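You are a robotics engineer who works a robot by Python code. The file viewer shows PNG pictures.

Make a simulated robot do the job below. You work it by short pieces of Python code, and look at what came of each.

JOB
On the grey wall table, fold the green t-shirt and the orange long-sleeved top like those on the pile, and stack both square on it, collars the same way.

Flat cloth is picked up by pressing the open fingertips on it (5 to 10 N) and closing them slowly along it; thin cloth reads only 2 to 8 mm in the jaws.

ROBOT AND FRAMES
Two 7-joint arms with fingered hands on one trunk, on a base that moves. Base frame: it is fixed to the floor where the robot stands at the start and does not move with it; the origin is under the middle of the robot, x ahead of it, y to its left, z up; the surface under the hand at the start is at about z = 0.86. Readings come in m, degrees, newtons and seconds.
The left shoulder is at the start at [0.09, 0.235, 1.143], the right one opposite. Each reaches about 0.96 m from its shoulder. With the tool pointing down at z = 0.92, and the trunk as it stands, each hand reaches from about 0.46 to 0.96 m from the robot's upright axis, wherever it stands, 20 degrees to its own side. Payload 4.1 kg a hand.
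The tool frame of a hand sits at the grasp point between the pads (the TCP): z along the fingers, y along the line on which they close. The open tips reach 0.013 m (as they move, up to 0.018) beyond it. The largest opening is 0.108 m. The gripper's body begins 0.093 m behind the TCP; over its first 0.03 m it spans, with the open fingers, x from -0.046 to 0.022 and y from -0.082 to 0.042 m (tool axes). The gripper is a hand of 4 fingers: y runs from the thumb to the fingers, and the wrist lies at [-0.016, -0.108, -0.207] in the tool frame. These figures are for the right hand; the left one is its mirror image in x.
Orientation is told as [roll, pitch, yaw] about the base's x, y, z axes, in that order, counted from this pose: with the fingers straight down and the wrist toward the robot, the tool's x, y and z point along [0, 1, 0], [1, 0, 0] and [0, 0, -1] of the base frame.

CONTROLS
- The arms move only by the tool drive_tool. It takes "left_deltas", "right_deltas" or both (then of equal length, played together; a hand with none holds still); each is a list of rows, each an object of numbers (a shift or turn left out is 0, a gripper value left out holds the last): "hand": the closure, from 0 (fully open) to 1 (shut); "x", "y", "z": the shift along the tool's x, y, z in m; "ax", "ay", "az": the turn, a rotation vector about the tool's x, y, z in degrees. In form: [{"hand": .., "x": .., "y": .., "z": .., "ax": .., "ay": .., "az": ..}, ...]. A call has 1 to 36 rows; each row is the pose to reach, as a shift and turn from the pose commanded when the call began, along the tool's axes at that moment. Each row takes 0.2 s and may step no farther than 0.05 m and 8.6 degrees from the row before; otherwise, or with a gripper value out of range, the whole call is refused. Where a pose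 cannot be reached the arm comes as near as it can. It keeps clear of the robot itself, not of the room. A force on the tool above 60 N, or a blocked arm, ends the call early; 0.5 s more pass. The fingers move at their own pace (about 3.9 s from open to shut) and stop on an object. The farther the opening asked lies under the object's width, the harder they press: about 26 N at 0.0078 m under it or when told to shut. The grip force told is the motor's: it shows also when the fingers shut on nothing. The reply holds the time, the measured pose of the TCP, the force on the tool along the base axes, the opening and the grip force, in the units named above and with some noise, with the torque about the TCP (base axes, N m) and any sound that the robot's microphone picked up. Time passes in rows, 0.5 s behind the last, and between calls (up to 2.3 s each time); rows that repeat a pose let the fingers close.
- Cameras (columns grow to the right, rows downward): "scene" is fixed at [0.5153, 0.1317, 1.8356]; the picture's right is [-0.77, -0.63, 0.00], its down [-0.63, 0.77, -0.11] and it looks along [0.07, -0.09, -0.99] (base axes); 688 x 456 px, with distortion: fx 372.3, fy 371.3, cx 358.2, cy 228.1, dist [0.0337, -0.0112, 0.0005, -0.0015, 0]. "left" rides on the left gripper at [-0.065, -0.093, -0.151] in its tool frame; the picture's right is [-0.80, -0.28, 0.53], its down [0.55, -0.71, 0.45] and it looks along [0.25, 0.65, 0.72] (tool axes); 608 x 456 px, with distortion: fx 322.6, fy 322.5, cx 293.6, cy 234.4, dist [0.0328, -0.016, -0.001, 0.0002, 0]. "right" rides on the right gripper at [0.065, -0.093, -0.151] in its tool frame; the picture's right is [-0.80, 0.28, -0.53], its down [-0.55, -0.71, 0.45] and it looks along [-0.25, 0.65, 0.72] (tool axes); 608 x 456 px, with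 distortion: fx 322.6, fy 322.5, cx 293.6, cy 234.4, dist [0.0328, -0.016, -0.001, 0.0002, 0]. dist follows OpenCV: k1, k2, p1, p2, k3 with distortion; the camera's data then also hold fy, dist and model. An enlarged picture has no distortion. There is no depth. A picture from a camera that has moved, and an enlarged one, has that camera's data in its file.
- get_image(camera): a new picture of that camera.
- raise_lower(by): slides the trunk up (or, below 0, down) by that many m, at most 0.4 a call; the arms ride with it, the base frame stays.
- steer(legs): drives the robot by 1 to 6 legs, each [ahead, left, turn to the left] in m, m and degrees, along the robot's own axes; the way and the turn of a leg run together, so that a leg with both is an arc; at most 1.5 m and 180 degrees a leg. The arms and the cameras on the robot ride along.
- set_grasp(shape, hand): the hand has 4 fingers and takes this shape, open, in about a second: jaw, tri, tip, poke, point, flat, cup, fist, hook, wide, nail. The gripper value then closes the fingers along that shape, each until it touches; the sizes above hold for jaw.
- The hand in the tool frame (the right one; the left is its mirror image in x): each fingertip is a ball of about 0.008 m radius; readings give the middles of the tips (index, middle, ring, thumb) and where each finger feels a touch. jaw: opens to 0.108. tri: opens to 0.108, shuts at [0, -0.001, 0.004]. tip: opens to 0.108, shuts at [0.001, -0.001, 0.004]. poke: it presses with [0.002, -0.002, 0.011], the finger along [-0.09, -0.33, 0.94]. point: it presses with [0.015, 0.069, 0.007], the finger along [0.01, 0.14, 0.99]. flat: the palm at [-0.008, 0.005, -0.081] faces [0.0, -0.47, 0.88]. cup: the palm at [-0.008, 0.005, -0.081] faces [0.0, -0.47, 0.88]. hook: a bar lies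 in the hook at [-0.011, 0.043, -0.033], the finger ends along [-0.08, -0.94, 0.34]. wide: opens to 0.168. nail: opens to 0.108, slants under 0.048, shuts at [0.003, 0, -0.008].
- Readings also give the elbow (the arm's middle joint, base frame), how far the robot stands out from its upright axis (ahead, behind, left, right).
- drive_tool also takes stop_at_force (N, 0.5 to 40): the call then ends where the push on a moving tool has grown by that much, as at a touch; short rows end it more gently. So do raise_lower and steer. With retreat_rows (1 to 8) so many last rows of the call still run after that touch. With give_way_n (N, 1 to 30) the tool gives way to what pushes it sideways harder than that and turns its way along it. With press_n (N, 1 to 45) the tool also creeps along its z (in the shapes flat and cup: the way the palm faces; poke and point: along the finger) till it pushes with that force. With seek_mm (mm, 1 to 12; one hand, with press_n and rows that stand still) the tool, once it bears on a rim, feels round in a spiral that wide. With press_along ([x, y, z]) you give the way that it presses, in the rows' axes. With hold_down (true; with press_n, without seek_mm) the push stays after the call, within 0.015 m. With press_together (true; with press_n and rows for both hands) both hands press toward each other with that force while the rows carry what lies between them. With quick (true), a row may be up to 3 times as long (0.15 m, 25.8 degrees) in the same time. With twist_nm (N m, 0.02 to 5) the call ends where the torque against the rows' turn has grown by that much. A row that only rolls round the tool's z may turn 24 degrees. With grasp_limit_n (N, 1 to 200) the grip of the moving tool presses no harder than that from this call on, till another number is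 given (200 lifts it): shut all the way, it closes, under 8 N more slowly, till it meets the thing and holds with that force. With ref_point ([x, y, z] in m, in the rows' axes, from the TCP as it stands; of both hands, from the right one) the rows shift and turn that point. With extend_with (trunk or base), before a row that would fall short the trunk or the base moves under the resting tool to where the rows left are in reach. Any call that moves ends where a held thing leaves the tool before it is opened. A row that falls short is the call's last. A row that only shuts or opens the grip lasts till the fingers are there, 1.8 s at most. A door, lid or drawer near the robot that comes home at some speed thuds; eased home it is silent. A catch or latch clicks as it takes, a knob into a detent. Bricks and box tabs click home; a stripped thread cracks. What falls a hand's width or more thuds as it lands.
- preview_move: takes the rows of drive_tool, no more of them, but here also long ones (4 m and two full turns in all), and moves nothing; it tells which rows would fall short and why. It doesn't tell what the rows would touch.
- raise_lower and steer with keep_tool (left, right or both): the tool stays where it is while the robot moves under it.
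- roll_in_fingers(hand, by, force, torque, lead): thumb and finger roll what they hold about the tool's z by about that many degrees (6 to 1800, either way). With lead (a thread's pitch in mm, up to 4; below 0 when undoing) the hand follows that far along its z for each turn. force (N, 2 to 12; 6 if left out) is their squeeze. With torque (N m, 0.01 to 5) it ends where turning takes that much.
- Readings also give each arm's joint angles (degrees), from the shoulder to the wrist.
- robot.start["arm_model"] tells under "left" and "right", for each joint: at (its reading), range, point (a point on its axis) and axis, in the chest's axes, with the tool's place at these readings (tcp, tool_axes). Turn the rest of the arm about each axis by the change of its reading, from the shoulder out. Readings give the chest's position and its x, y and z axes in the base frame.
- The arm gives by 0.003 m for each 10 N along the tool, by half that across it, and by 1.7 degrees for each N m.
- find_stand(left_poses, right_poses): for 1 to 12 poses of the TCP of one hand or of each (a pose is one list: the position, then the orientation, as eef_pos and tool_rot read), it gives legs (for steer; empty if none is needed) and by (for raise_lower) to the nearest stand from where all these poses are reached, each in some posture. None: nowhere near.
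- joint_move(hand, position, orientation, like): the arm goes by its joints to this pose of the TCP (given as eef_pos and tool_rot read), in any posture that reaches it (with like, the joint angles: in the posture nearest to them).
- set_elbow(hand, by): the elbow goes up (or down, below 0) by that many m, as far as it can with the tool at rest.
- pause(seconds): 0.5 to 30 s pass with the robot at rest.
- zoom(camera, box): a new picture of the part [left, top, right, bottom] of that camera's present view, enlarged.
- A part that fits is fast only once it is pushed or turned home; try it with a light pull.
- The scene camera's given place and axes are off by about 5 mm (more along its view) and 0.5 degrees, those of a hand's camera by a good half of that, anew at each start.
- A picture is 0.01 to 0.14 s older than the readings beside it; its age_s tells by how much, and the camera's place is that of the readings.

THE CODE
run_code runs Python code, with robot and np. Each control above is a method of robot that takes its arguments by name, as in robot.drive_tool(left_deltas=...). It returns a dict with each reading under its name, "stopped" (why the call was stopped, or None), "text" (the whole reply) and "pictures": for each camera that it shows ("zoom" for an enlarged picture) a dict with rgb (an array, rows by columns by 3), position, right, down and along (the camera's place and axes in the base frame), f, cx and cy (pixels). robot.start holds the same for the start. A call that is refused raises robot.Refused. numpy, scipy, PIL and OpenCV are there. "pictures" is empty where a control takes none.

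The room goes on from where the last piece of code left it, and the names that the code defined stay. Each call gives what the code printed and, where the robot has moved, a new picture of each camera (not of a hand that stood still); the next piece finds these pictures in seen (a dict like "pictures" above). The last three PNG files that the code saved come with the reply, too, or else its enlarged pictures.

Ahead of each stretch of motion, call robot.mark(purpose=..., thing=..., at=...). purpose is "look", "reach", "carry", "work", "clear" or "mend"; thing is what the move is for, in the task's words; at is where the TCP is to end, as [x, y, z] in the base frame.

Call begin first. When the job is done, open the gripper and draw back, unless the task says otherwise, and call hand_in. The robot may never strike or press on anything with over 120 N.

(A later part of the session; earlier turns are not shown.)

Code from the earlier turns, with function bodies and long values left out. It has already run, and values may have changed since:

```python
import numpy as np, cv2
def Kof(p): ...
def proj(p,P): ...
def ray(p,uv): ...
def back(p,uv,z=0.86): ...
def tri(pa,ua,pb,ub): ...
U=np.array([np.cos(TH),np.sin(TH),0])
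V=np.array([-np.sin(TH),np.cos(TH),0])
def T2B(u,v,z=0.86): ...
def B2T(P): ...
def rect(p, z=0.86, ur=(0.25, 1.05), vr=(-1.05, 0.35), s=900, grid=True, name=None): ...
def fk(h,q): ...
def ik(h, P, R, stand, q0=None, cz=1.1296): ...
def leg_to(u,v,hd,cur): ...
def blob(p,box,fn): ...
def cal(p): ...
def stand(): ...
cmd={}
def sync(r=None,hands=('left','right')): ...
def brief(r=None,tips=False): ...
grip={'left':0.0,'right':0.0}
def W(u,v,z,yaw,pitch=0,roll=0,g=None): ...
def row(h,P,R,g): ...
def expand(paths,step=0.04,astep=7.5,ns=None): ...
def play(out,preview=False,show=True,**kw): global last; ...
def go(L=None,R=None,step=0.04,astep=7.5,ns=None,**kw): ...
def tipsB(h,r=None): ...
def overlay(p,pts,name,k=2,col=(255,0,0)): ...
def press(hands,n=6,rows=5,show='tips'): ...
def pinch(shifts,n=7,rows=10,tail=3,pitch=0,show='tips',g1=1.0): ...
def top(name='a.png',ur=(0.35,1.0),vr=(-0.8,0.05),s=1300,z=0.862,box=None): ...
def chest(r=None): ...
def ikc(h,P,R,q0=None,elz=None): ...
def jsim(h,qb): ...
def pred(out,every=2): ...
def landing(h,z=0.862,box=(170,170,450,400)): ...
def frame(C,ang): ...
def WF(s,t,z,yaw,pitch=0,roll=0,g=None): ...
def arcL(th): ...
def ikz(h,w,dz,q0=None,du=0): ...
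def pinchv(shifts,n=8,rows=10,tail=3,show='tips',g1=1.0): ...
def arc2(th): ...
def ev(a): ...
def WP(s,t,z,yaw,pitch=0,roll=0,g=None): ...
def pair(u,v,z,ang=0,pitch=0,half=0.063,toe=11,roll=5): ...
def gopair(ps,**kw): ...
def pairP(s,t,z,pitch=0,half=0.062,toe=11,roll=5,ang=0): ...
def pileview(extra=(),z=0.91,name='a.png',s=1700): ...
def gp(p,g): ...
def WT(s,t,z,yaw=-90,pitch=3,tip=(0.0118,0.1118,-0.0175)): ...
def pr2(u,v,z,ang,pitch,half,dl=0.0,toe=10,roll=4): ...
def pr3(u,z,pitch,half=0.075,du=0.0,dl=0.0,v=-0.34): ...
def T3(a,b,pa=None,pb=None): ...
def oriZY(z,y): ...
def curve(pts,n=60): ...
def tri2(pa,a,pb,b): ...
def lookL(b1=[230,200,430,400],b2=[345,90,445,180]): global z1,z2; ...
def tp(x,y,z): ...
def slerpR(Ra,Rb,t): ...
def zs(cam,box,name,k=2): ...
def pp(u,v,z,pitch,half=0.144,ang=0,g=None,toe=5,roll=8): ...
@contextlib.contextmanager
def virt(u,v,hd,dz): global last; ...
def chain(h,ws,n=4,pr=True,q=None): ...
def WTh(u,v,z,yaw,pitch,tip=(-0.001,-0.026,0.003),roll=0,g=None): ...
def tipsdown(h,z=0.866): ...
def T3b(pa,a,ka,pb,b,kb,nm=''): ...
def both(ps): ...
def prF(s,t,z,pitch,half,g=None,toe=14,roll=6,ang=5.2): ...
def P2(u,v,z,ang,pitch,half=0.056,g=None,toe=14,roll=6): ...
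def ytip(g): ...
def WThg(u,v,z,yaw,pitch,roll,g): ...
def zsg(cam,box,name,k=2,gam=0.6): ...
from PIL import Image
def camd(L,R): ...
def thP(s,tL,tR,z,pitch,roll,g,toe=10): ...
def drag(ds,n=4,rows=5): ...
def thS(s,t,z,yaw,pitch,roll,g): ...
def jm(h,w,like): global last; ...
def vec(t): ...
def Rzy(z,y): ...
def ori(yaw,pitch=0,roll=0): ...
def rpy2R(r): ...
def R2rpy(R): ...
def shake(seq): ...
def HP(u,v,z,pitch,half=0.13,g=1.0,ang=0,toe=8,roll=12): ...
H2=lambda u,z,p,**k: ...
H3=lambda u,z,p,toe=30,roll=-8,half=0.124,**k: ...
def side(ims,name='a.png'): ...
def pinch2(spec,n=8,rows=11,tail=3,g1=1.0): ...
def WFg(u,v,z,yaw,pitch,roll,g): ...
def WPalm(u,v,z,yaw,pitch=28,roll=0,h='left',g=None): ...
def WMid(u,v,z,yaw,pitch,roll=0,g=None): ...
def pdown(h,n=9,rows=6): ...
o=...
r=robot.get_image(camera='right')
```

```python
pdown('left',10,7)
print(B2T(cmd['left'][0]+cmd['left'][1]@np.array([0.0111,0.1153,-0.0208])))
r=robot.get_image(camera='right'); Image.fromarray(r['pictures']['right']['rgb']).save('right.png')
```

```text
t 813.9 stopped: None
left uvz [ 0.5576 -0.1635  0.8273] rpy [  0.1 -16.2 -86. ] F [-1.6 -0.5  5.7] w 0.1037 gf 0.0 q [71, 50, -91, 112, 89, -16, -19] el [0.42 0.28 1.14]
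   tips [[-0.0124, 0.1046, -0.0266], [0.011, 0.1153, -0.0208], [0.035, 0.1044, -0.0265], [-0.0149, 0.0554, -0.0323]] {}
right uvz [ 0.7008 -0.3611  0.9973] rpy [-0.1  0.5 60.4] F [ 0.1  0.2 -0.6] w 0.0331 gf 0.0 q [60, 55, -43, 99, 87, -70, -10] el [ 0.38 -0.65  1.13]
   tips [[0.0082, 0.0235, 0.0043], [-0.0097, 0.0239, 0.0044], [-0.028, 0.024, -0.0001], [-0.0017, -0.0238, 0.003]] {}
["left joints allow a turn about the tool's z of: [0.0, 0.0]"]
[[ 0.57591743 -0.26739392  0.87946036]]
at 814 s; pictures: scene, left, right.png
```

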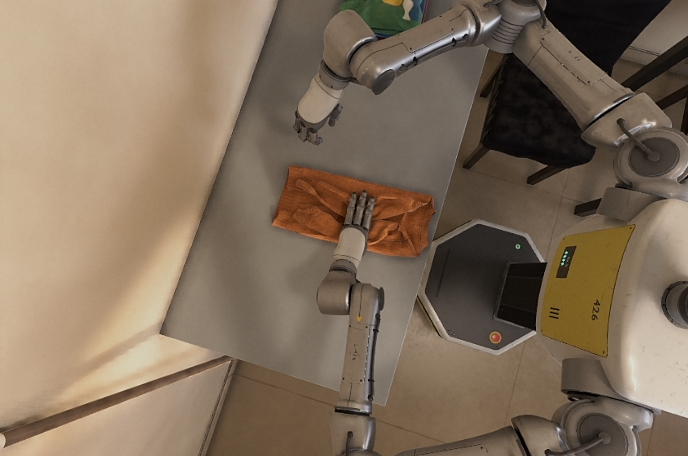

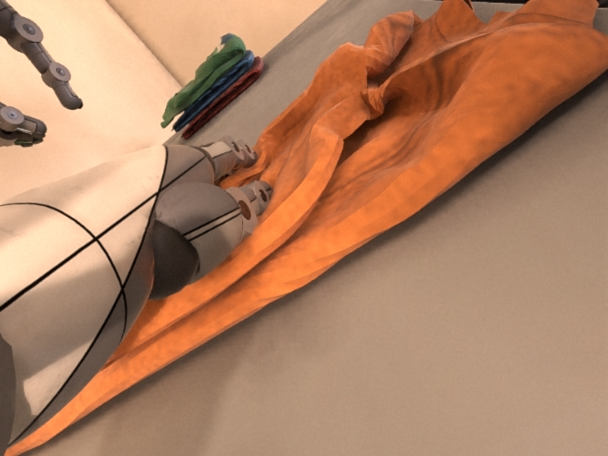

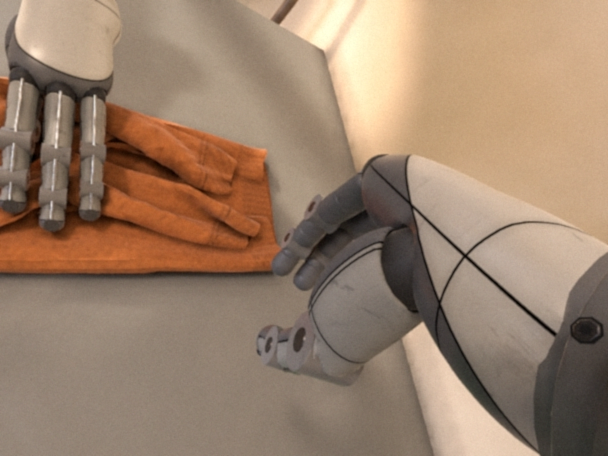

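```python
Ls=[W(0.56,-0.15,0.90,-84,12),W(0.575,-0.11,0.97,-65,4),W(0.595,-0.07,0.99,-45,0)]
Rs=[W(0.69,-0.34,0.997,50,0),W(0.65,-0.30,0.995,35,0),W(0.61,-0.27,0.99,25,0)]
rl=chain('left',Ls);rr=chain('right',Rs)
print(camd(Ls[-1],Rs[-1]))
keep=dict(cmd)
sh=T2B(-0.145,-0.05,0)-T2B(0,0,0)
cmd['left']=(Ls[-1][0]+sh,Ls[-1][1]);cmd['right']=(Rs[-1][0]+sh,Rs[-1][1])
seq=[P2(0.46,-0.22,0.93,0,0,0.058),P2(0.46,-0.22,0.877,0,0,0.058),P2(0.388,-0.22,0.877,0,0,0.058),P2(0.5,-0.21,0.97,0,0,0.06),P2(0.70,-0.198,0.93,0,0,0.06),P2(0.70,-0.198,0.877,0,0,0.06),P2(0.52,-0.21,1.04,0,25,0.06),P2(0.33,-0.22,0.90,0,55,0.06)]
with virt(-0.14,-0.21,0,0.0):
    chain('left',[s[0] for s in seq],q=rl[-1][0]);chain('right',[s[1] for s in seq],q=rr[-1][0])
cmd.update(keep)
print([round(camd(*s),3) for s in seq])
```

```text
left [ 0.56 -0.15  0.9 ] [ 78.  54. -90. 118.  89. -23.  -9.] 0.0 0.0 [0.41 0.29 1.2 ]
left [ 0.575 -0.11   0.97 ] [ 82.  60. -85. 125.  70. -37.  26.] 0.0 0.0 [0.39 0.31 1.23]
left [ 0.595 -0.07   0.99 ] [ 82.  63. -83. 126.  62. -49.  48.] 0.0 0.0 [0.38 0.32 1.24]
right [ 0.69  -0.34   0.997] [ 59.  55. -44. 105.  77. -68.   7.] 0.0 0.0 [ 0.38 -0.65  1.12]
right [ 0.65  -0.3    0.995] [ 57.  53. -46. 118.  60. -74.  35.] 0.0 0.0 [ 0.38 -0.64  1.1 ]
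right [ 0.61 -0.27  0.99] [ 56.  49. -49. 126.  50. -84.  54.] 0.0 0.0 [ 0.38 -0.62  1.08]
0.20075112161813524
left [ 0.46  -0.162  0.93 ] [ 73.  51. -82. 124.  41. -68.  88.] 0.0 0.0 [0.27 0.23 1.16]
left [ 0.46  -0.162  0.877] [ 68.  48. -84. 121.  34. -65.  88.] 0.0 0.0 [0.27 0.23 1.13]
left [ 0.388 -0.162  0.877] [ 65.  50. -86. 133.  28. -73.  95.] 0.0 0.0 [0.26 0.24 1.11]
left [ 0.5  -0.15  0.97] [ 77.  52. -79. 119.  49. -65.  81.] 0.0 0.0 [0.27 0.23 1.19]
left [ 0.7   -0.138  0.93 ] [ 80.  34. -80.  69.  67. -48.  48.] 0.0 0.0 [0.32 0.12 1.17]
left [ 0.7   -0.138  0.877] [ 76.  31. -81.  65.  64. -44.  49.] 0.0 0.0 [0.32 0.11 1.14]
left [ 0.52 -0.15  1.04] [ 66.  53. -69. 125.  19. -67.  85.] 0.0 0.0 [0.25 0.25 1.14]
left [ 0.33 -0.16  0.9 ] [ 30.  46. -87. 127. -64. -74. 103.] 0.0 0.0 [0.12 0.26 0.94]
right [ 0.46  -0.278  0.93 ] [ 51.  41. -53. 124.  37. -85.  67.] 0.0 0.0 [ 0.24 -0.64  1.03]
right [ 0.46  -0.278  0.877] [ 46.  40. -57. 120.  31. -80.  66.] 0.0 0.0 [ 0.22 -0.64  1.  ]
right [ 0.388 -0.278  0.877] [ 42.  41. -59. 133.  26. -87.  72.] 0.0 0.0 [ 0.2  -0.65  0.98]
right [ 0.5  -0.27  0.97] [ 57.  40. -51. 117.  43. -85.  64.] 0.0 0.0 [ 0.26 -0.62  1.05]
right [ 0.7   -0.258  0.93 ] [ 70.  24. -54.  64.  50. -63.  39.] 0.0 0.0 [ 0.32 -0.5   1.09]
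right [ 0.7   -0.258  0.877] [ 67.  22. -56.  61.  48. -58.  39.] 0.0 0.0 [ 0.31 -0.49  1.07]
right [ 0.52 -0.27  1.04] [ 50.  39. -47. 124.  18. -77.  64.] 0.0 0.0 [ 0.24 -0.63  1.02]
right [ 0.33 -0.28  0.9 ] [  6.  40. -61. 127. -67. -50.  91.] 0.0 0.0 [-0.01 -0.67  0.88]
[np.float64(0.066), np.float64(0.066), np.float64(0.066), np.float64(0.07), np.float64(0.07), np.float64(0.07), np.float64(0.098), np.float64(0.113)]
at 814 s; pictures: none, as the robot has not moved
```

```python
Rs=[W(0.695,-0.35,0.997,55,0,0,0.7),W(0.65,-0.31,0.995,35,0,0,0.7),W(0.615,-0.27,0.99,22,0,3,0.7)]
Ls=[W(0.558,-0.158,0.89,-85,14),W(0.575,-0.11,0.97,-62,4),W(0.60,-0.07,0.99,-35,0,-3)]
robot.mark(purpose='clear',thing='orange long-sleeved top',at=Ls[-1][0].tolist())
go(L=Ls,R=Rs,step=0.035,show=False)
last=robot.set_grasp(shape='jaw',hand='left');grip['left']=0.0;sync()
robot.mark(purpose='reach',thing='orange long-sleeved top',at=T2B(0.46,-0.16,0.88).tolist())
last=robot.steer(legs=[leg_to(-0.14,-0.21,0,last['robot x, y, heading'])]);sync();brief();print(stand())
p=top('a.png',ur=(0.25,0.85),vr=(-0.5,0.05),s=1500)
```

```text
t 819.3 stopped: None
left uvz [ 0.4515 -0.1208  0.9906] rpy [ -2.7   0.  -35.1] F [-0.2 -0.7 -1.8] w 0.1047 gf 0.1 q [81, 63, -82, 128, 58, -53, 60] el [0.24 0.28 1.24]
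right uvz [ 0.468  -0.3197  0.9912] rpy [ 3.  -0.2 21.9] F [ 0.5 -0.4 -1. ] w 0.0331 gf 0.0 q [56, 50, -48, 126, 50, -83, 57] el [ 0.24 -0.68  1.08]
(np.float64(-0.1443285074162), np.float64(-0.21134770390759372), np.float64(0.0))
at 819 s; pictures: scene, right, left, a.png
```

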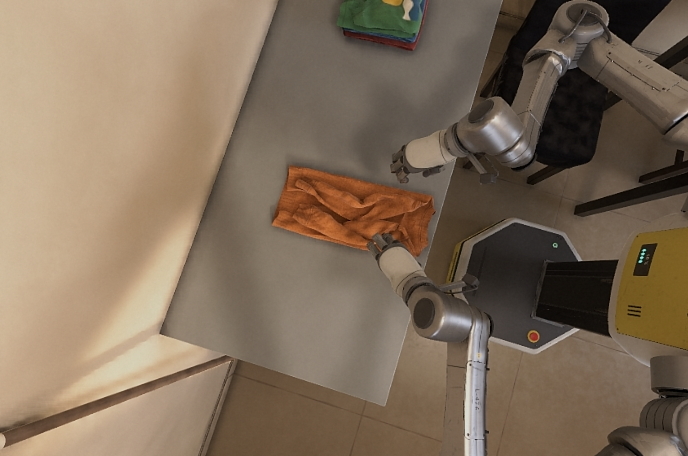

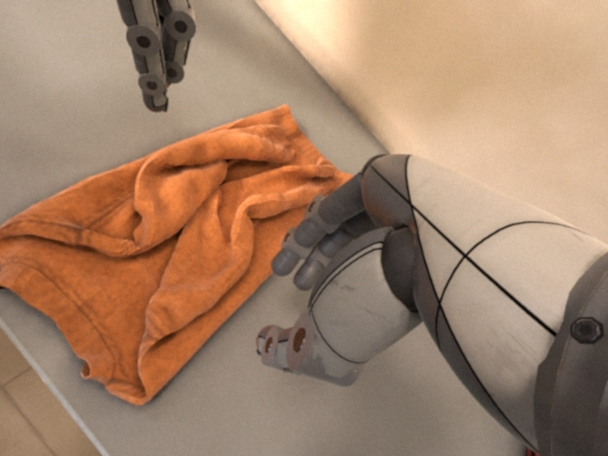

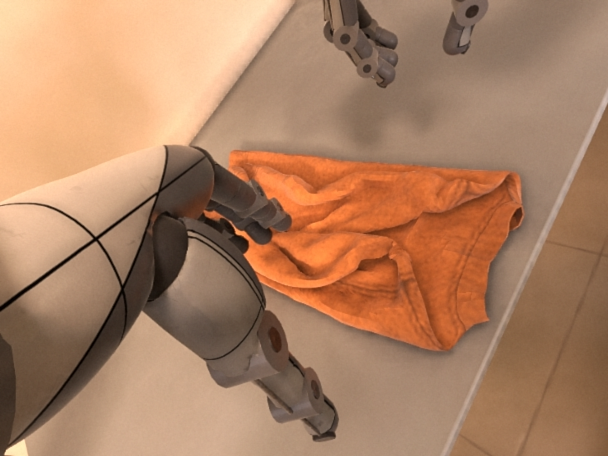

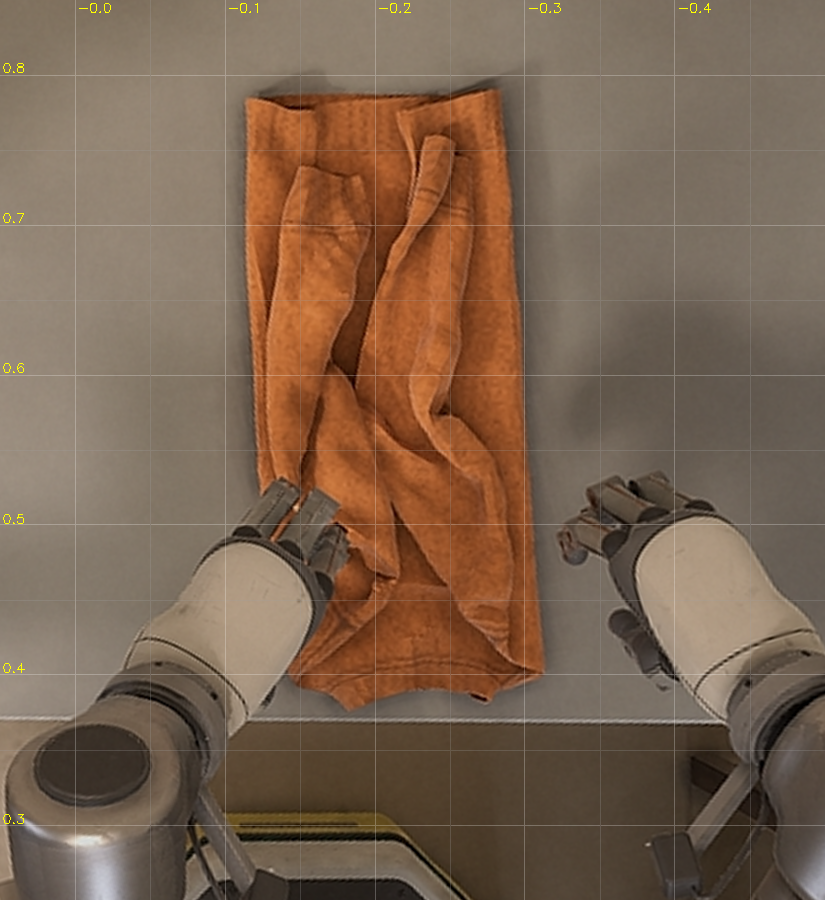

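```python
o=expand(both([P2(0.478,-0.219,0.93,2,0,0.058,0.72),P2(0.482,-0.219,0.883,2,0,0.058,0.72)]),0.03,7,ns=[8,3])
pred(o,4)
print(min(camd(a,b) for a,b in zip(o['left'],o['right'])))
robot.mark(purpose='reach',thing='orange long-sleeved top',at=o['left'][-1][0].tolist())
play(o,show=False)
press(['left','right'],6,6)
```

```text
left 0 [ 0.455 -0.126  0.983] [ 80.  61. -82. 126.  56. -54.  64.] 0.0 [0.24 0.27 1.23]
left 4 [ 0.467 -0.146  0.953] [ 77.  55. -82. 124.  47. -61.  78.] 0.0 [0.26 0.24 1.19]
left 8 [ 0.477 -0.161  0.914] [ 73.  49. -83. 120.  40. -66.  88.] 0.0 [0.27 0.22 1.16]
left 10 [ 0.48  -0.161  0.883] [ 70.  48. -85. 117.  36. -64.  88.] 0.0 [0.27 0.22 1.13]
right 0 [ 0.47  -0.314  0.984] [ 56.  49. -49. 125.  49. -82.  58.] 0.0 [ 0.24 -0.67  1.08]
right 4 [ 0.476 -0.293  0.953] [ 54.  45. -52. 122.  44. -82.  61.] 0.0 [ 0.24 -0.65  1.05]
right 8 [ 0.481 -0.277  0.914] [ 51.  41. -55. 119.  38. -80.  63.] 0.0 [ 0.24 -0.64  1.03]
right 10 [ 0.484 -0.277  0.883] [ 49.  40. -56. 116.  35. -77.  63.] 0.0 [ 0.23 -0.63  1.01]
0.0661799311594582
t 823.2 stopped: stopped in row 1 (left hand): the held thing left the tool; the commanded pose is now the measured one
left uvz [ 0.4807 -0.1609  0.8823] rpy [ -6.1   0.1 -11.9] F [0.3 0.8 1.2] w 0.0297 gf 0.1 q [70, 48, -85, 118, 36, -65, 89] el [0.27 0.22 1.14]
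   tips [[-0.0078, 0.0215, 0.004], [0.0105, 0.024, 0.0041], [0.0283, 0.0226, 0.0006], [0.0014, -0.0234, 0.0022]] {}
right uvz [ 0.4852 -0.2783  0.8824] rpy [ 5.9  0.1 16.3] F [ 0.4 -0.3  0.8] w 0.0312 gf 0.1 q [49, 41, -56, 117, 35, -78, 62] el [ 0.23 -0.64  1.01]
   tips [[0.0083, 0.023, 0.004], [-0.0097, 0.0226, 0.0042], [-0.028, 0.0235, 0.0001], [-0.0007, -0.0242, 0.0028]] {}
["left joints allow a turn about the tool's z of: [50.0, -60.0]", "right joints allow a turn about the tool's z of: [40.0, -220.0]", 'stopped in row 1 (left hand): the held thing left the tool; the commanded pose is now the measured one']
at 823 s; pictures: scene, right, left
```

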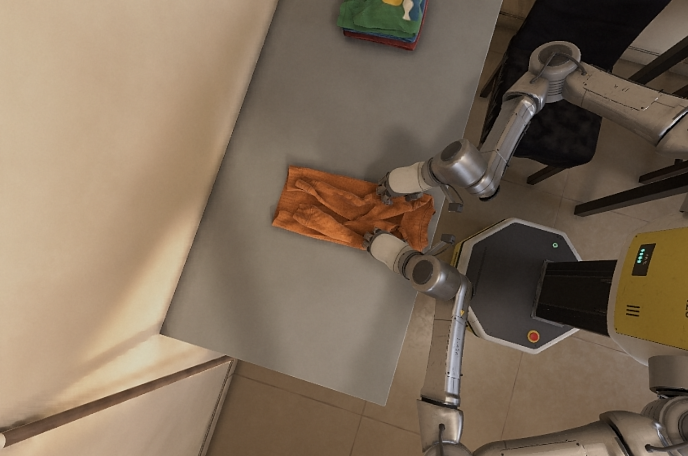

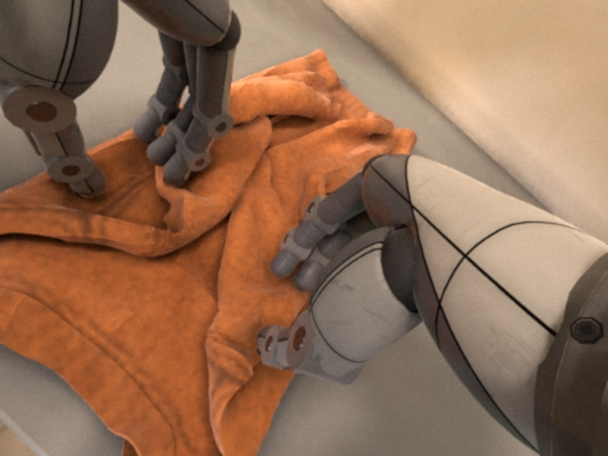

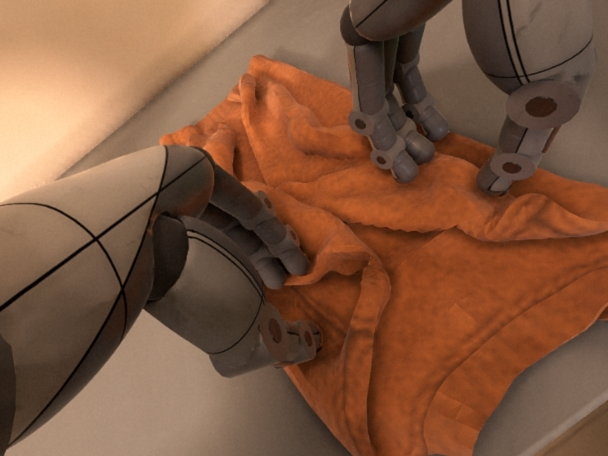

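```python
robot.mark(purpose='work',thing='orange long-sleeved top',at=T2B(0.41,-0.163,0.876).tolist())
press(['left','right'],6,5)
if not last['stopped']:
    d=-0.070*U-0.002*V
    drag({'left':d,'right':d},5,9)
p=top('a.png',ur=(0.25,0.85),vr=(-0.5,0.05),s=1500)
```

```text
t 824.7 stopped: None
left uvz [ 0.4804 -0.1611  0.878 ] rpy [ -6.    0.  -11.9] F [-0.5  2.2  4.1] w 0.0303 gf 0.1 q [70, 48, -85, 118, 36, -65, 89] el [0.27 0.22 1.13]
   tips [[-0.0088, 0.0231, 0.005], [0.0105, 0.024, 0.0041], [0.0283, 0.0226, 0.0006], [0.0014, -0.0234, 0.0022]] {}
right uvz [ 0.4851 -0.2773  0.8786] rpy [ 5.8 -0.1 16.3] F [ 0.6 -2.1  4.7] w 0.0315 gf 0.1 q [48, 40, -56, 117, 34, -77, 62] el [ 0.23 -0.63  1.01]
   tips [[0.0083, 0.023, 0.004], [-0.0097, 0.0226, 0.0042], [-0.028, 0.0235, 0.0001], [-0.0007, -0.0242, 0.0028]] {}
["left joints allow a turn about the tool's z of: [50.0, -60.0]", "right joints allow a turn about the tool's z of: [40.0, -220.0]"]
t 826.9 stopped: None
left uvz [ 0.4114 -0.163   0.8773] rpy [ -6.1  -0.3 -11.9] F [1.7 1.2 5. ] w 0.0303 gf 0.1 q [66, 49, -85, 130, 29, -73, 95] el [0.26 0.23 1.12]
   tips [[-0.0088, 0.0231, 0.005], [0.0105, 0.024, 0.0041], [0.0283, 0.0226, 0.0006], [0.0002, -0.0224, 0.0026]] {}
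right uvz [ 0.4154 -0.2797  0.8787] rpy [ 5.8 -0.2 16.3] F [ 3.1 -1.3  3.7] w 0.0301 gf 0.1 q [44, 42, -57, 129, 29, -84, 68] el [ 0.2  -0.65  0.99]
   tips [[0.0083, 0.023, 0.004], [-0.0097, 0.0226, 0.0042], [-0.028, 0.0235, 0.0001], [-0.0007, -0.0242, 0.0028]] {}
["left joints allow a turn about the tool's z of: [60.0, -70.0]", "right joints allow a turn about the tool's z of: [40.0, -240.0]"]
at 827 s; pictures: scene, right, left, a.png
```

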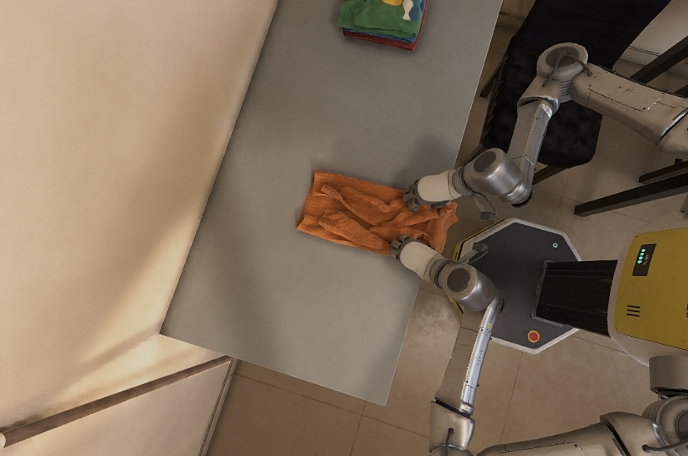

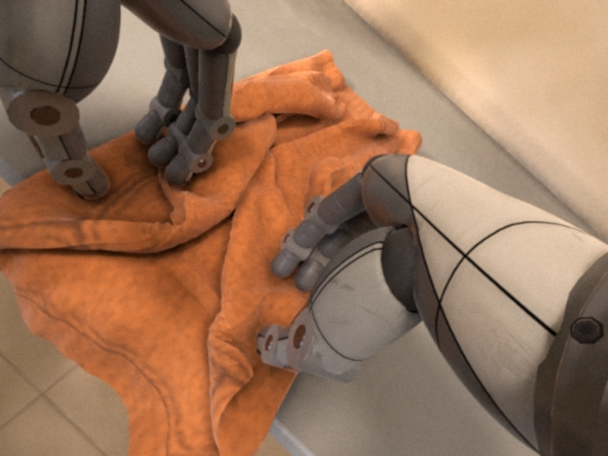

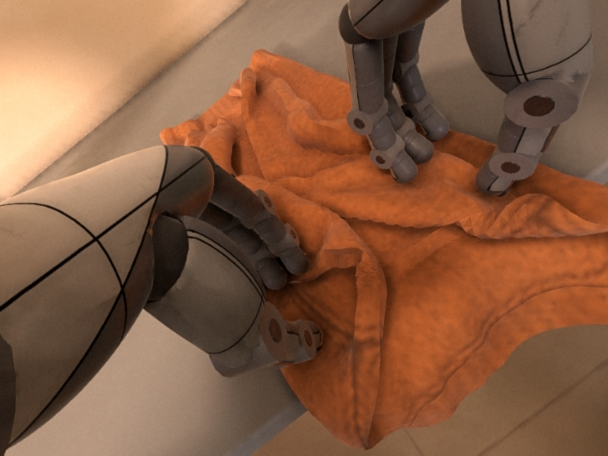

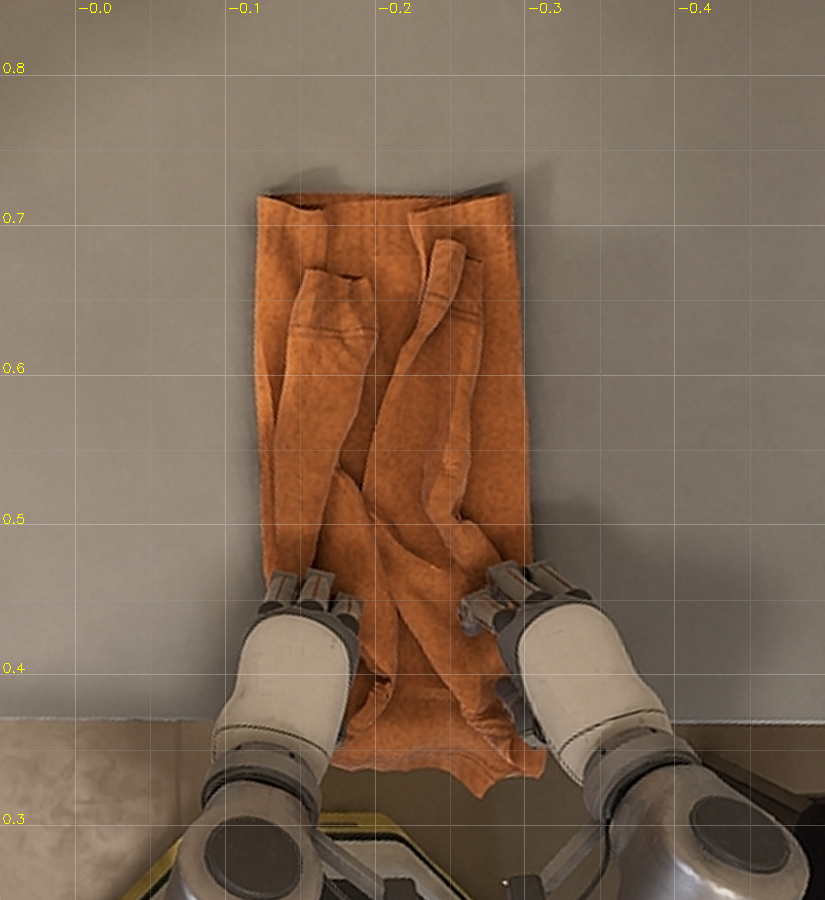

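```python
o=expand(both([P2(0.42,-0.221,0.915,2,0,0.058,0.70),P2(0.50,-0.218,0.95,1,0,0.059,0.70),P2(0.64,-0.214,0.95,0,0,0.06,0.72),P2(0.708,-0.212,0.915,0,0,0.06,0.72)]),0.035,7,ns=[2,None,None,3])
pred(o,4)
robot.mark(purpose='reach',thing='orange long-sleeved top',at=o['left'][-1][0].tolist())
play(o)
ims=[rect(seen_ if False else p_,z=0.866,ur=(0.6,0.8),vr=(-0.34,-0.08),s=2400) for p_ in (last['pictures']['left'],last['pictures']['right'])] if last['pictures'] else None
if ims is None:
    ims=[rect(robot.get_image(camera=c)['pictures'][c],z=0.866,ur=(0.6,0.8),vr=(-0.34,-0.08),s=2400) for c in ('left','right')]
Image.fromarray(np.hstack(ims)).save('b.png')
```

```text
left 0 [ 0.415 -0.163  0.896] [ 68.  50. -84. 130.  33. -73.  94.] 0.0 [0.26 0.23 1.13]
left 4 [ 0.499 -0.159  0.95 ] [ 76.  50. -79. 118.  47. -66.  83.] 0.0 [0.28 0.22 1.17]
left 8 [ 0.612 -0.155  0.95 ] [ 79.  43. -79.  93.  56. -56.  66.] 0.0 [0.3  0.17 1.17]
left 12 [ 0.708 -0.152  0.915] [ 79.  30. -78.  63.  67. -48.  46.] 0.0 [0.32 0.09 1.15]
right 0 [ 0.419 -0.279  0.897] [ 45.  42. -56. 129.  32. -85.  68.] 0.0 [ 0.21 -0.65  1.  ]
right 4 [ 0.501 -0.277  0.95 ] [ 55.  40. -51. 116.  42. -83.  62.] 0.0 [ 0.25 -0.63  1.04]
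right 8 [ 0.612 -0.275  0.95 ] [ 62.  34. -52.  92.  46. -73.  51.] 0.0 [ 0.29 -0.58  1.07]
right 12 [ 0.708 -0.272  0.915] [ 69.  24. -54.  61.  52. -60.  36.] 0.0 [ 0.31 -0.5   1.09]
t 830.7 stopped: None
left uvz [ 0.7075 -0.1533  0.9094] rpy [ -5.9   0.6 -14.1] F [-0.8  1.  -0.9] w 0.0287 gf 0.0 q [80, 31, -80, 65, 67, -48, 48] el [0.32 0.1  1.16]
right uvz [ 0.7082 -0.2719  0.9117] rpy [ 6.1  0.3 14.1] F [ 0.8 -0.6 -0.6] w 0.0298 gf 0.0 q [69, 25, -53, 64, 51, -61, 37] el [ 0.31 -0.51  1.08]
["left joints allow a turn about the tool's z of: [40.0, -40.0]", "right joints allow a turn about the tool's z of: [40.0, -40.0]"]
at 831 s; pictures: scene, right, left, b.png
```

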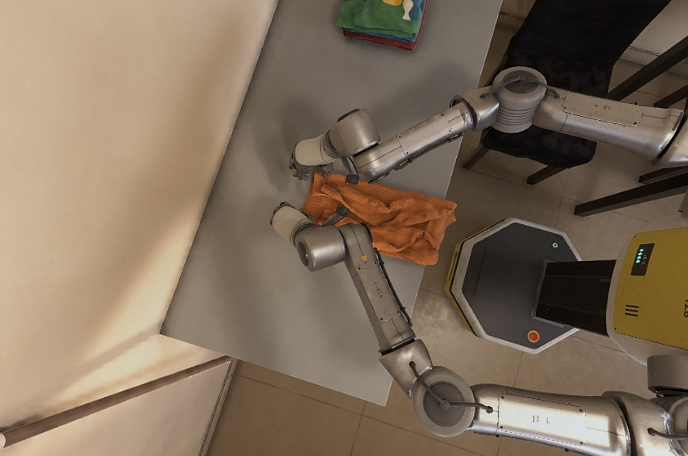

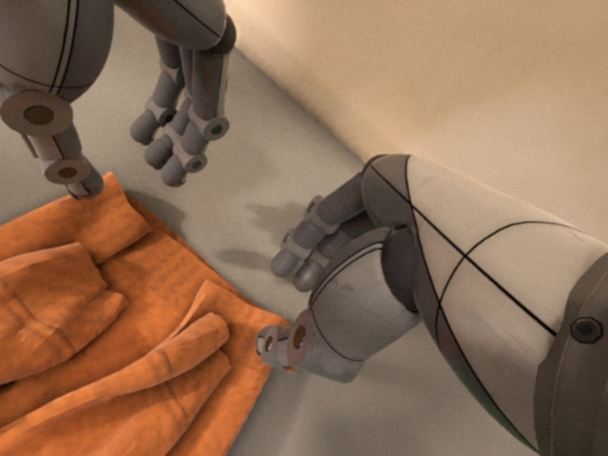

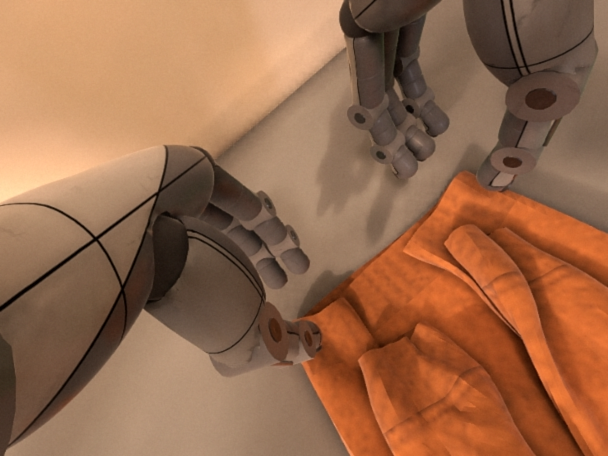

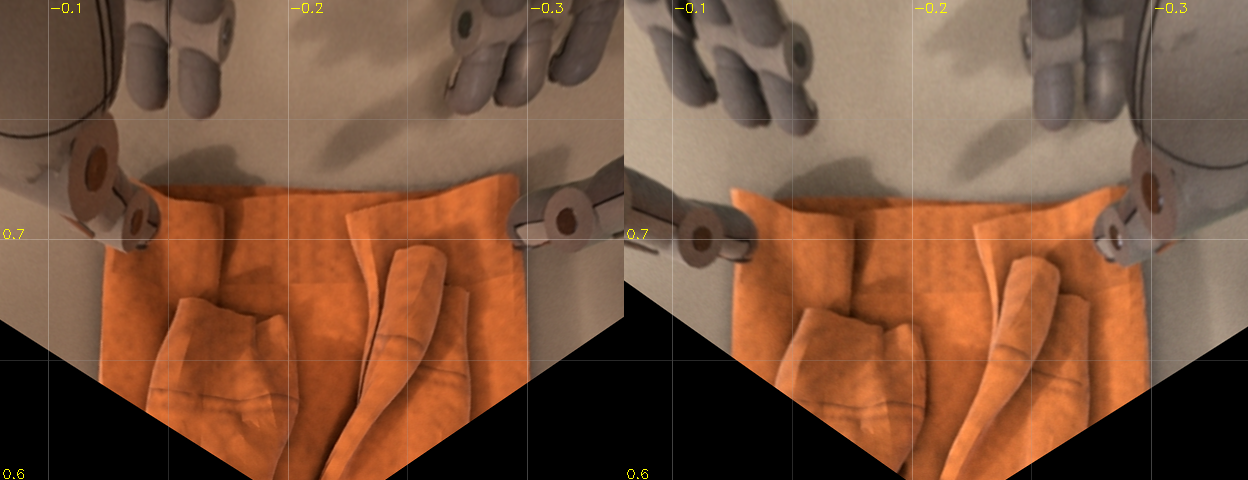

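```python
o=expand(both([P2(0.706,-0.2105,0.882,0,0,0.06,0.72)]),0.012,7)
robot.mark(purpose='reach',thing='orange long-sleeved top',at=o['left'][-1][0].tolist())
play(o,show=False)
press(['left','right'],7,6)
if not last['stopped']:
    pinch2({'left':(-0.015,0),'right':(-0.015,0)},n=8)
```

```text
t 834.0 stopped: None
left uvz [ 0.7046 -0.1518  0.8748] rpy [ -5.8   0.7 -14.1] F [-0.4 -0.5  7.4] w 0.0296 gf 0.0 q [78, 30, -82, 63, 66, -45, 48] el [0.32 0.1  1.14]
   tips [[-0.0089, 0.0228, 0.0048], [0.0096, 0.0235, 0.0052], [0.0283, 0.0226, 0.0006], [0.0009, -0.0231, 0.0024]] {}
right uvz [ 0.7052 -0.2698  0.8749] rpy [ 6.1  0.4 14.1] F [-0.8 -1.5  4.8] w 0.0326 gf 0.0 q [66, 23, -54, 61, 49, -58, 37] el [ 0.31 -0.5   1.06]
   tips [[0.0083, 0.023, 0.004], [-0.0097, 0.0226, 0.0042], [-0.028, 0.0235, 0.0001], [-0.001, -0.0238, 0.0015]] {}
["left joints allow a turn about the tool's z of: [30.0, -40.0]", "right joints allow a turn about the tool's z of: [40.0, -40.0]"]
t 837.8 stopped: None
left uvz [ 0.6904 -0.1497  0.8724] rpy [ -6.    0.  -14.2] F [ 2.1 -1.6  7.3] w 0.007 gf 26.4 q [77, 32, -82, 69, 62, -45, 53] el [0.32 0.11 1.14]
   tips [[-0.0036, 0.0116, 0.0037], [0.0108, 0.0079, 0.002], [0.0265, 0.0063, -0.0006], [-0.0026, -0.002, 0.0003]] {}
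right uvz [ 0.6912 -0.2721  0.8731] rpy [ 6.1 -0.1 14.1] F [2.6 0.9 8.5] w 0.0038 gf 26.1 q [64, 25, -54, 67, 47, -60, 39] el [ 0.3  -0.52  1.06]
   tips [[0.0123, 0.0065, 0.0031], [-0.0109, 0.0095, 0.0034], [-0.0267, 0.0046, 0.0003], [0.0018, -0.0019, -0.0001]] {'right_touch': [None, [-0.0151, 0.0077, 0.0118], None, None]}
["left joints allow a turn about the tool's z of: [40.0, -40.0]", "right joints allow a turn about the tool's z of: [40.0, -50.0]"]
at 838 s; pictures: scene, right, left
```

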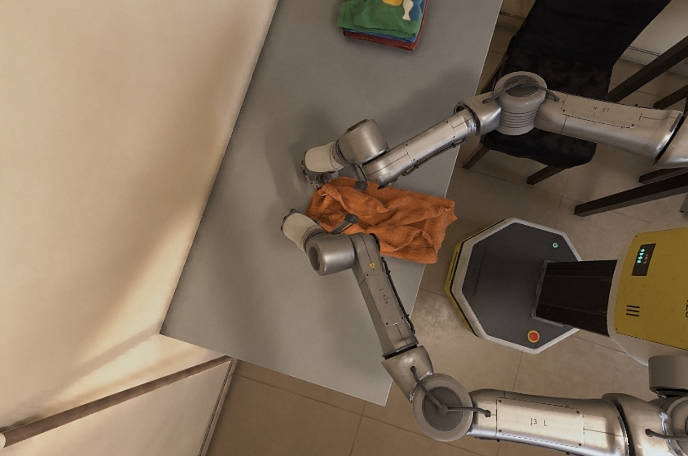

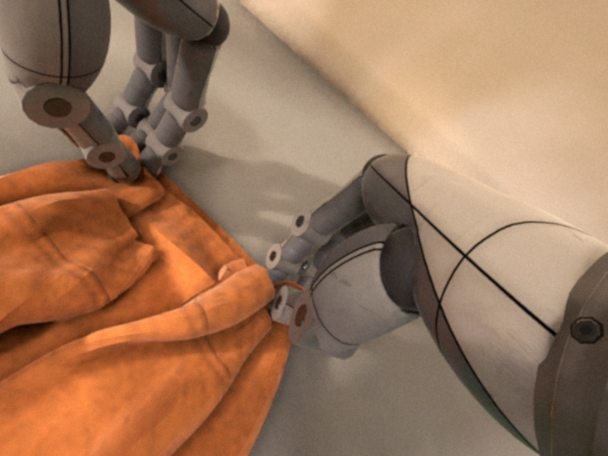

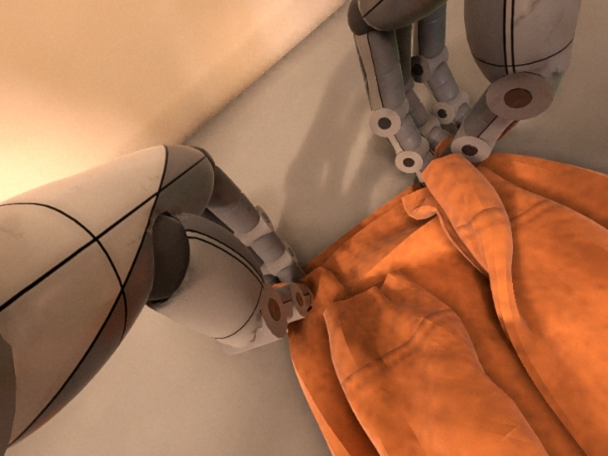

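```python
def arcO(a,uc=0.52,ra=0.170,rb=0.15):
    t=np.radians(a);u=uc+ra*np.cos(t);z=0.876+rb*np.sin(t)+0.016*(a/180)
    v=-0.211-0.014*(a/180)
    return P2(u,v,z,2*(a/180),55*(a/180)**1.1,0.0605,1.0,14-4*a/180,6)
o=expand(both([arcO(a) for a in (8,16,26,36,46,56,66)]),0.035,7)
robot.mark(purpose='work',thing='orange long-sleeved top',at=arcO(180)[0][0].tolist())
play(o,show='tips')
```

```text
t 840.4 stopped: None
left uvz [ 0.5886 -0.1554  1.0139] rpy [ -6.1 -17.9 -11.7] F [-1.8  0.3  0.3] w 0.002 gf 12.3 q [74, 50, -75, 111, 30, -60, 83] el [0.28 0.22 1.17]
   tips [[-0.0102, 0.0091, 0.006], [0.0091, 0.0077, 0.0035], [0.0273, 0.0026, 0.0003], [-0.0016, -0.0014, 0.0006]] {}
right uvz [ 0.5896 -0.2768  1.0149] rpy [  6.2 -17.8  13.2] F [ 0.6 -0.2  0.3] w 0.0 gf 11.5 q [56, 39, -48, 110, 28, -72, 59] el [ 0.26 -0.61  1.04]
   tips [[0.0099, 0.0065, 0.0043], [-0.0102, 0.0075, 0.0051], [-0.0274, 0.0013, -0.0003], [0.0028, -0.0001, 0.0003]] {}
["left joints allow a turn about the tool's z of: [50.0, -60.0]", "right joints allow a turn about the tool's z of: [50.0, -220.0]"]
at 840 s; pictures: scene, right, left
```

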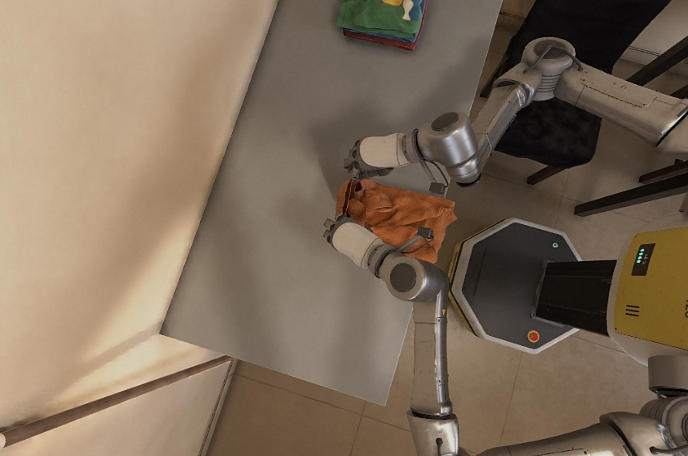

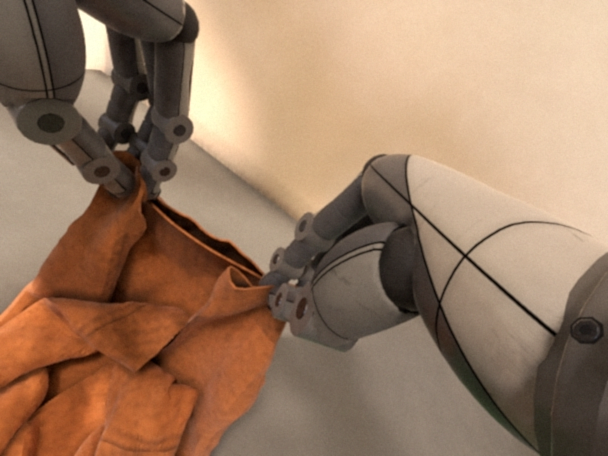

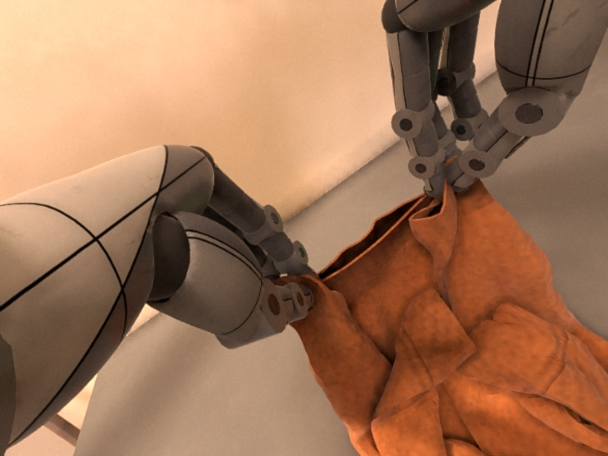

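```python
z=zs('scene',[320,150,470,280],'a.png',1.5)
print(z['rgb'].shape)
o=expand(both([arcO(a) for a in (78,90,102,114,126,138,150,160,170)]),0.035,7)
pred(o,3)
```

```text
(452, 688, 3)
left 0 [ 0.571 -0.156  1.024] [ 73.  51. -75. 114.  27. -62.  85.] 0.0 [0.27 0.23 1.16]
left 3 [ 0.519 -0.158  1.034] [ 70.  52. -75. 125.  16. -70.  91.] 0.0 [0.26 0.24 1.15]
left 6 [ 0.466 -0.159  1.027] [ 65.  52. -77. 134.   3. -78.  96.] 0.0 [0.25 0.25 1.12]
left 9 [ 0.392 -0.161  0.989] [ 54.  47. -86. 140. -24. -89.  98.] 0.0 [0.23 0.24 1.04]
left 12 [ 0.351 -0.164  0.917] [ 45.  43. -97. 130. -51. -91. 104.] 0.0 [0.19 0.23 0.98]
right 0 [ 0.573 -0.277  1.024] [ 55.  39. -47. 113.  26. -73.  61.] 0.0 [ 0.26 -0.62  1.04]
right 3 [ 0.521 -0.278  1.034] [ 49.  41. -47. 125.  17. -77.  65.] 0.0 [ 0.23 -0.64  1.02]
right 6 [ 0.469 -0.28   1.027] [ 43.  41. -50. 134.   4. -79.  67.] 0.0 [ 0.2  -0.65  0.98]
right 9 [ 0.395 -0.282  0.989] [ 28.  40. -57. 140. -23. -75.  70.] 0.0 [ 0.13 -0.66  0.92]
right 12 [ 0.355 -0.285  0.917] [ 15.  42. -64. 130. -55. -59.  86.] 0.0 [ 0.04 -0.68  0.89]
at 841 s; pictures: a.png
```

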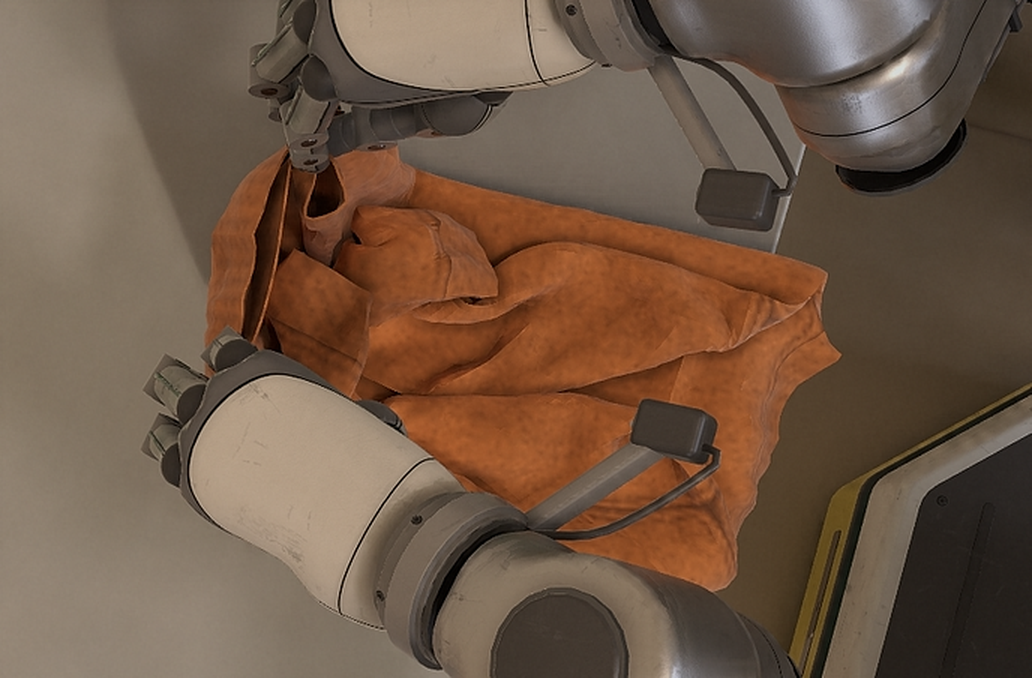

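```python
last=robot.set_elbow(hand='right',by=0.08);brief()
o=expand(both([arcO(a) for a in (78,90,102,114,126,138,150)]),0.035,7)
play(o,show='tips')
z=zs('scene',[320,150,470,280],'a.png',1.5)
```

```text
t 841.9 stopped: None
left uvz [ 0.5885 -0.1555  1.0138] rpy [ -6.1 -17.9 -11.7] F [-1.6  1.  -0.7] w 0.0003 gf 11.3 q [74, 50, -75, 111, 30, -60, 83] el [0.28 0.22 1.17]
right uvz [ 0.5898 -0.2766  1.0153] rpy [  6.1 -17.9  13.2] F [ 0.9 -0.2 -0.4] w 0.0 gf 11.4 q [66, 47, -63, 111, 31, -64, 72] el [ 0.27 -0.64  1.12]
t 844.9 stopped: None
left uvz [ 0.371  -0.1626  0.9608] rpy [ -6.1 -44.6  -8.9] F [0.  1.2 1.9] w 0.0 gf 12.0 q [50, 45, -92, 138, -35, -92, 99] el [0.22 0.24 1.02]
   tips [[-0.0113, 0.0074, 0.0046], [0.0103, 0.0089, 0.0047], [0.027, 0.0013, -0.0003], [-0.0037, -0.0014, 0.0014]] {}
right uvz [ 0.3744 -0.2837  0.9608] rpy [  5.8 -44.5  12.3] F [ 2.3 -0.8  2.3] w 0.0 gf 11.7 q [35, 48, -75, 139, -36, -76, 88] el [ 0.15 -0.7   0.97]
   tips [[0.01, 0.0065, 0.0051], [-0.0112, 0.0061, 0.0054], [-0.0274, 0.0013, -0.0003], [0.0028, 0.0006, 0.0011]] {}
["left joints allow a turn about the tool's z of: [210.0, -50.0]", "right joints allow a turn about the tool's z of: [60.0, -220.0]"]
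at 845 s; pictures: scene, right, left, a.png
```

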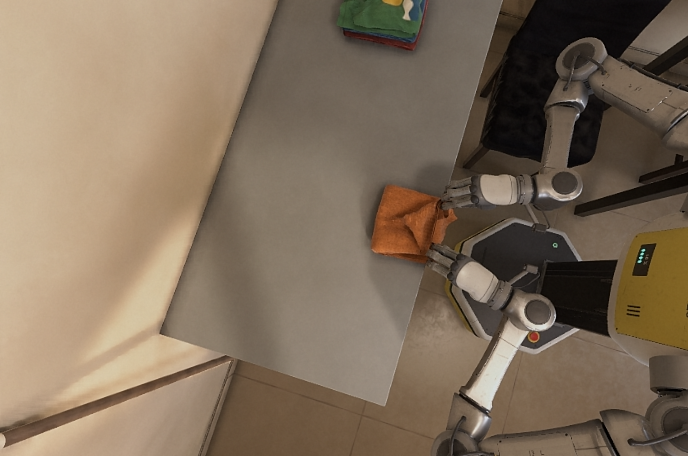

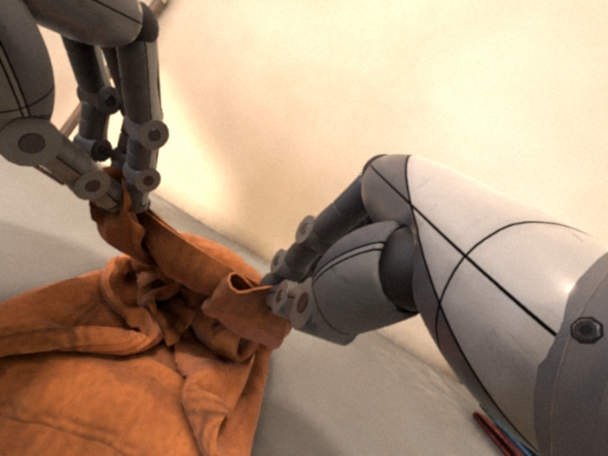

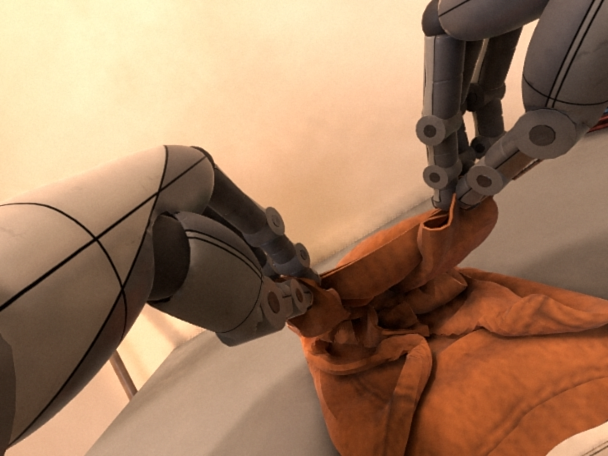

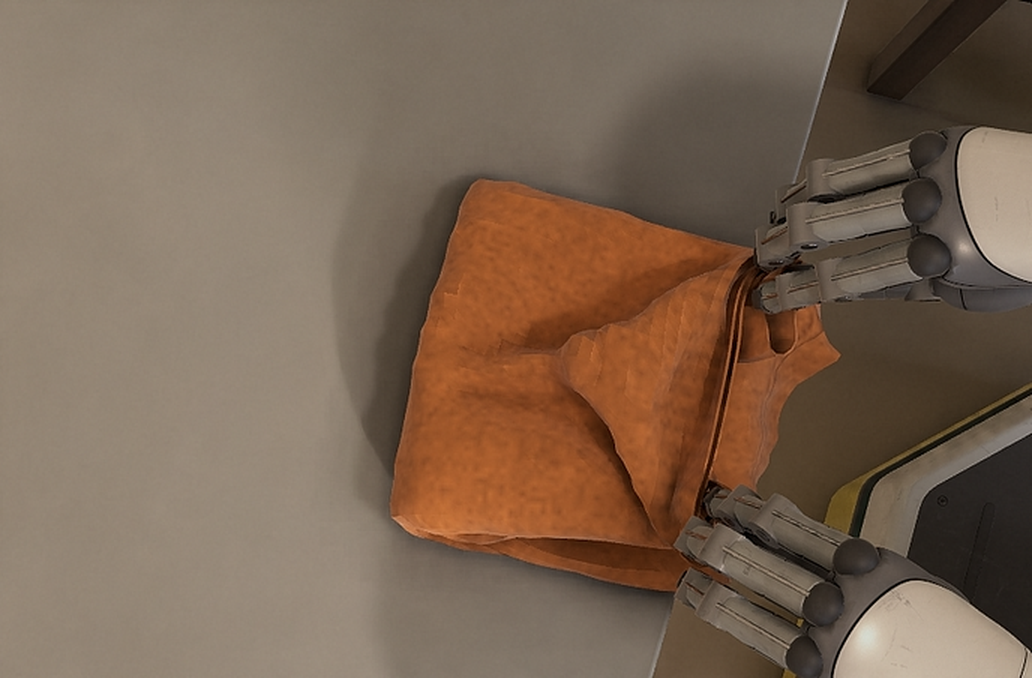

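```python
o=expand(both([arcO(a) for a in (160,170)]),0.02,7)
play(o,show='tips')
p=top('a.png',ur=(0.25,0.6),vr=(-0.4,-0.03),s=2200,z=0.885)
```

```text
t 849.4 stopped: None
left uvz [ 0.3499 -0.1643  0.9145] rpy [ -5.6 -51.3  -8.3] F [-2.1  1.7  1.4] w 0.0 gf 11.7 q [45, 42, -98, 130, -51, -92, 104] el [0.19 0.23 0.98]
   tips [[-0.0089, 0.0087, 0.0046], [0.0096, 0.0075, 0.005], [0.027, 0.0013, -0.0003], [-0.0023, -0.0021, 0.0004]] {}
right uvz [ 0.3541 -0.285   0.9142] rpy [  6.  -51.3  12. ] F [ 2.1 -1.2  1.6] w 0.0 gf 11.6 q [27, 48, -78, 131, -55, -70, 97] el [ 0.1  -0.7   0.94]
   tips [[0.0099, 0.0084, 0.0057], [-0.0099, 0.0071, 0.0049], [-0.0274, 0.0013, -0.0003], [0.0028, 0.0006, 0.0011]] {}
["left joints allow a turn about the tool's z of: [140.0, -60.0]", "right joints allow a turn about the tool's z of: [60.0, -140.0]"]
at 849 s; pictures: scene, right, left, a.png
```

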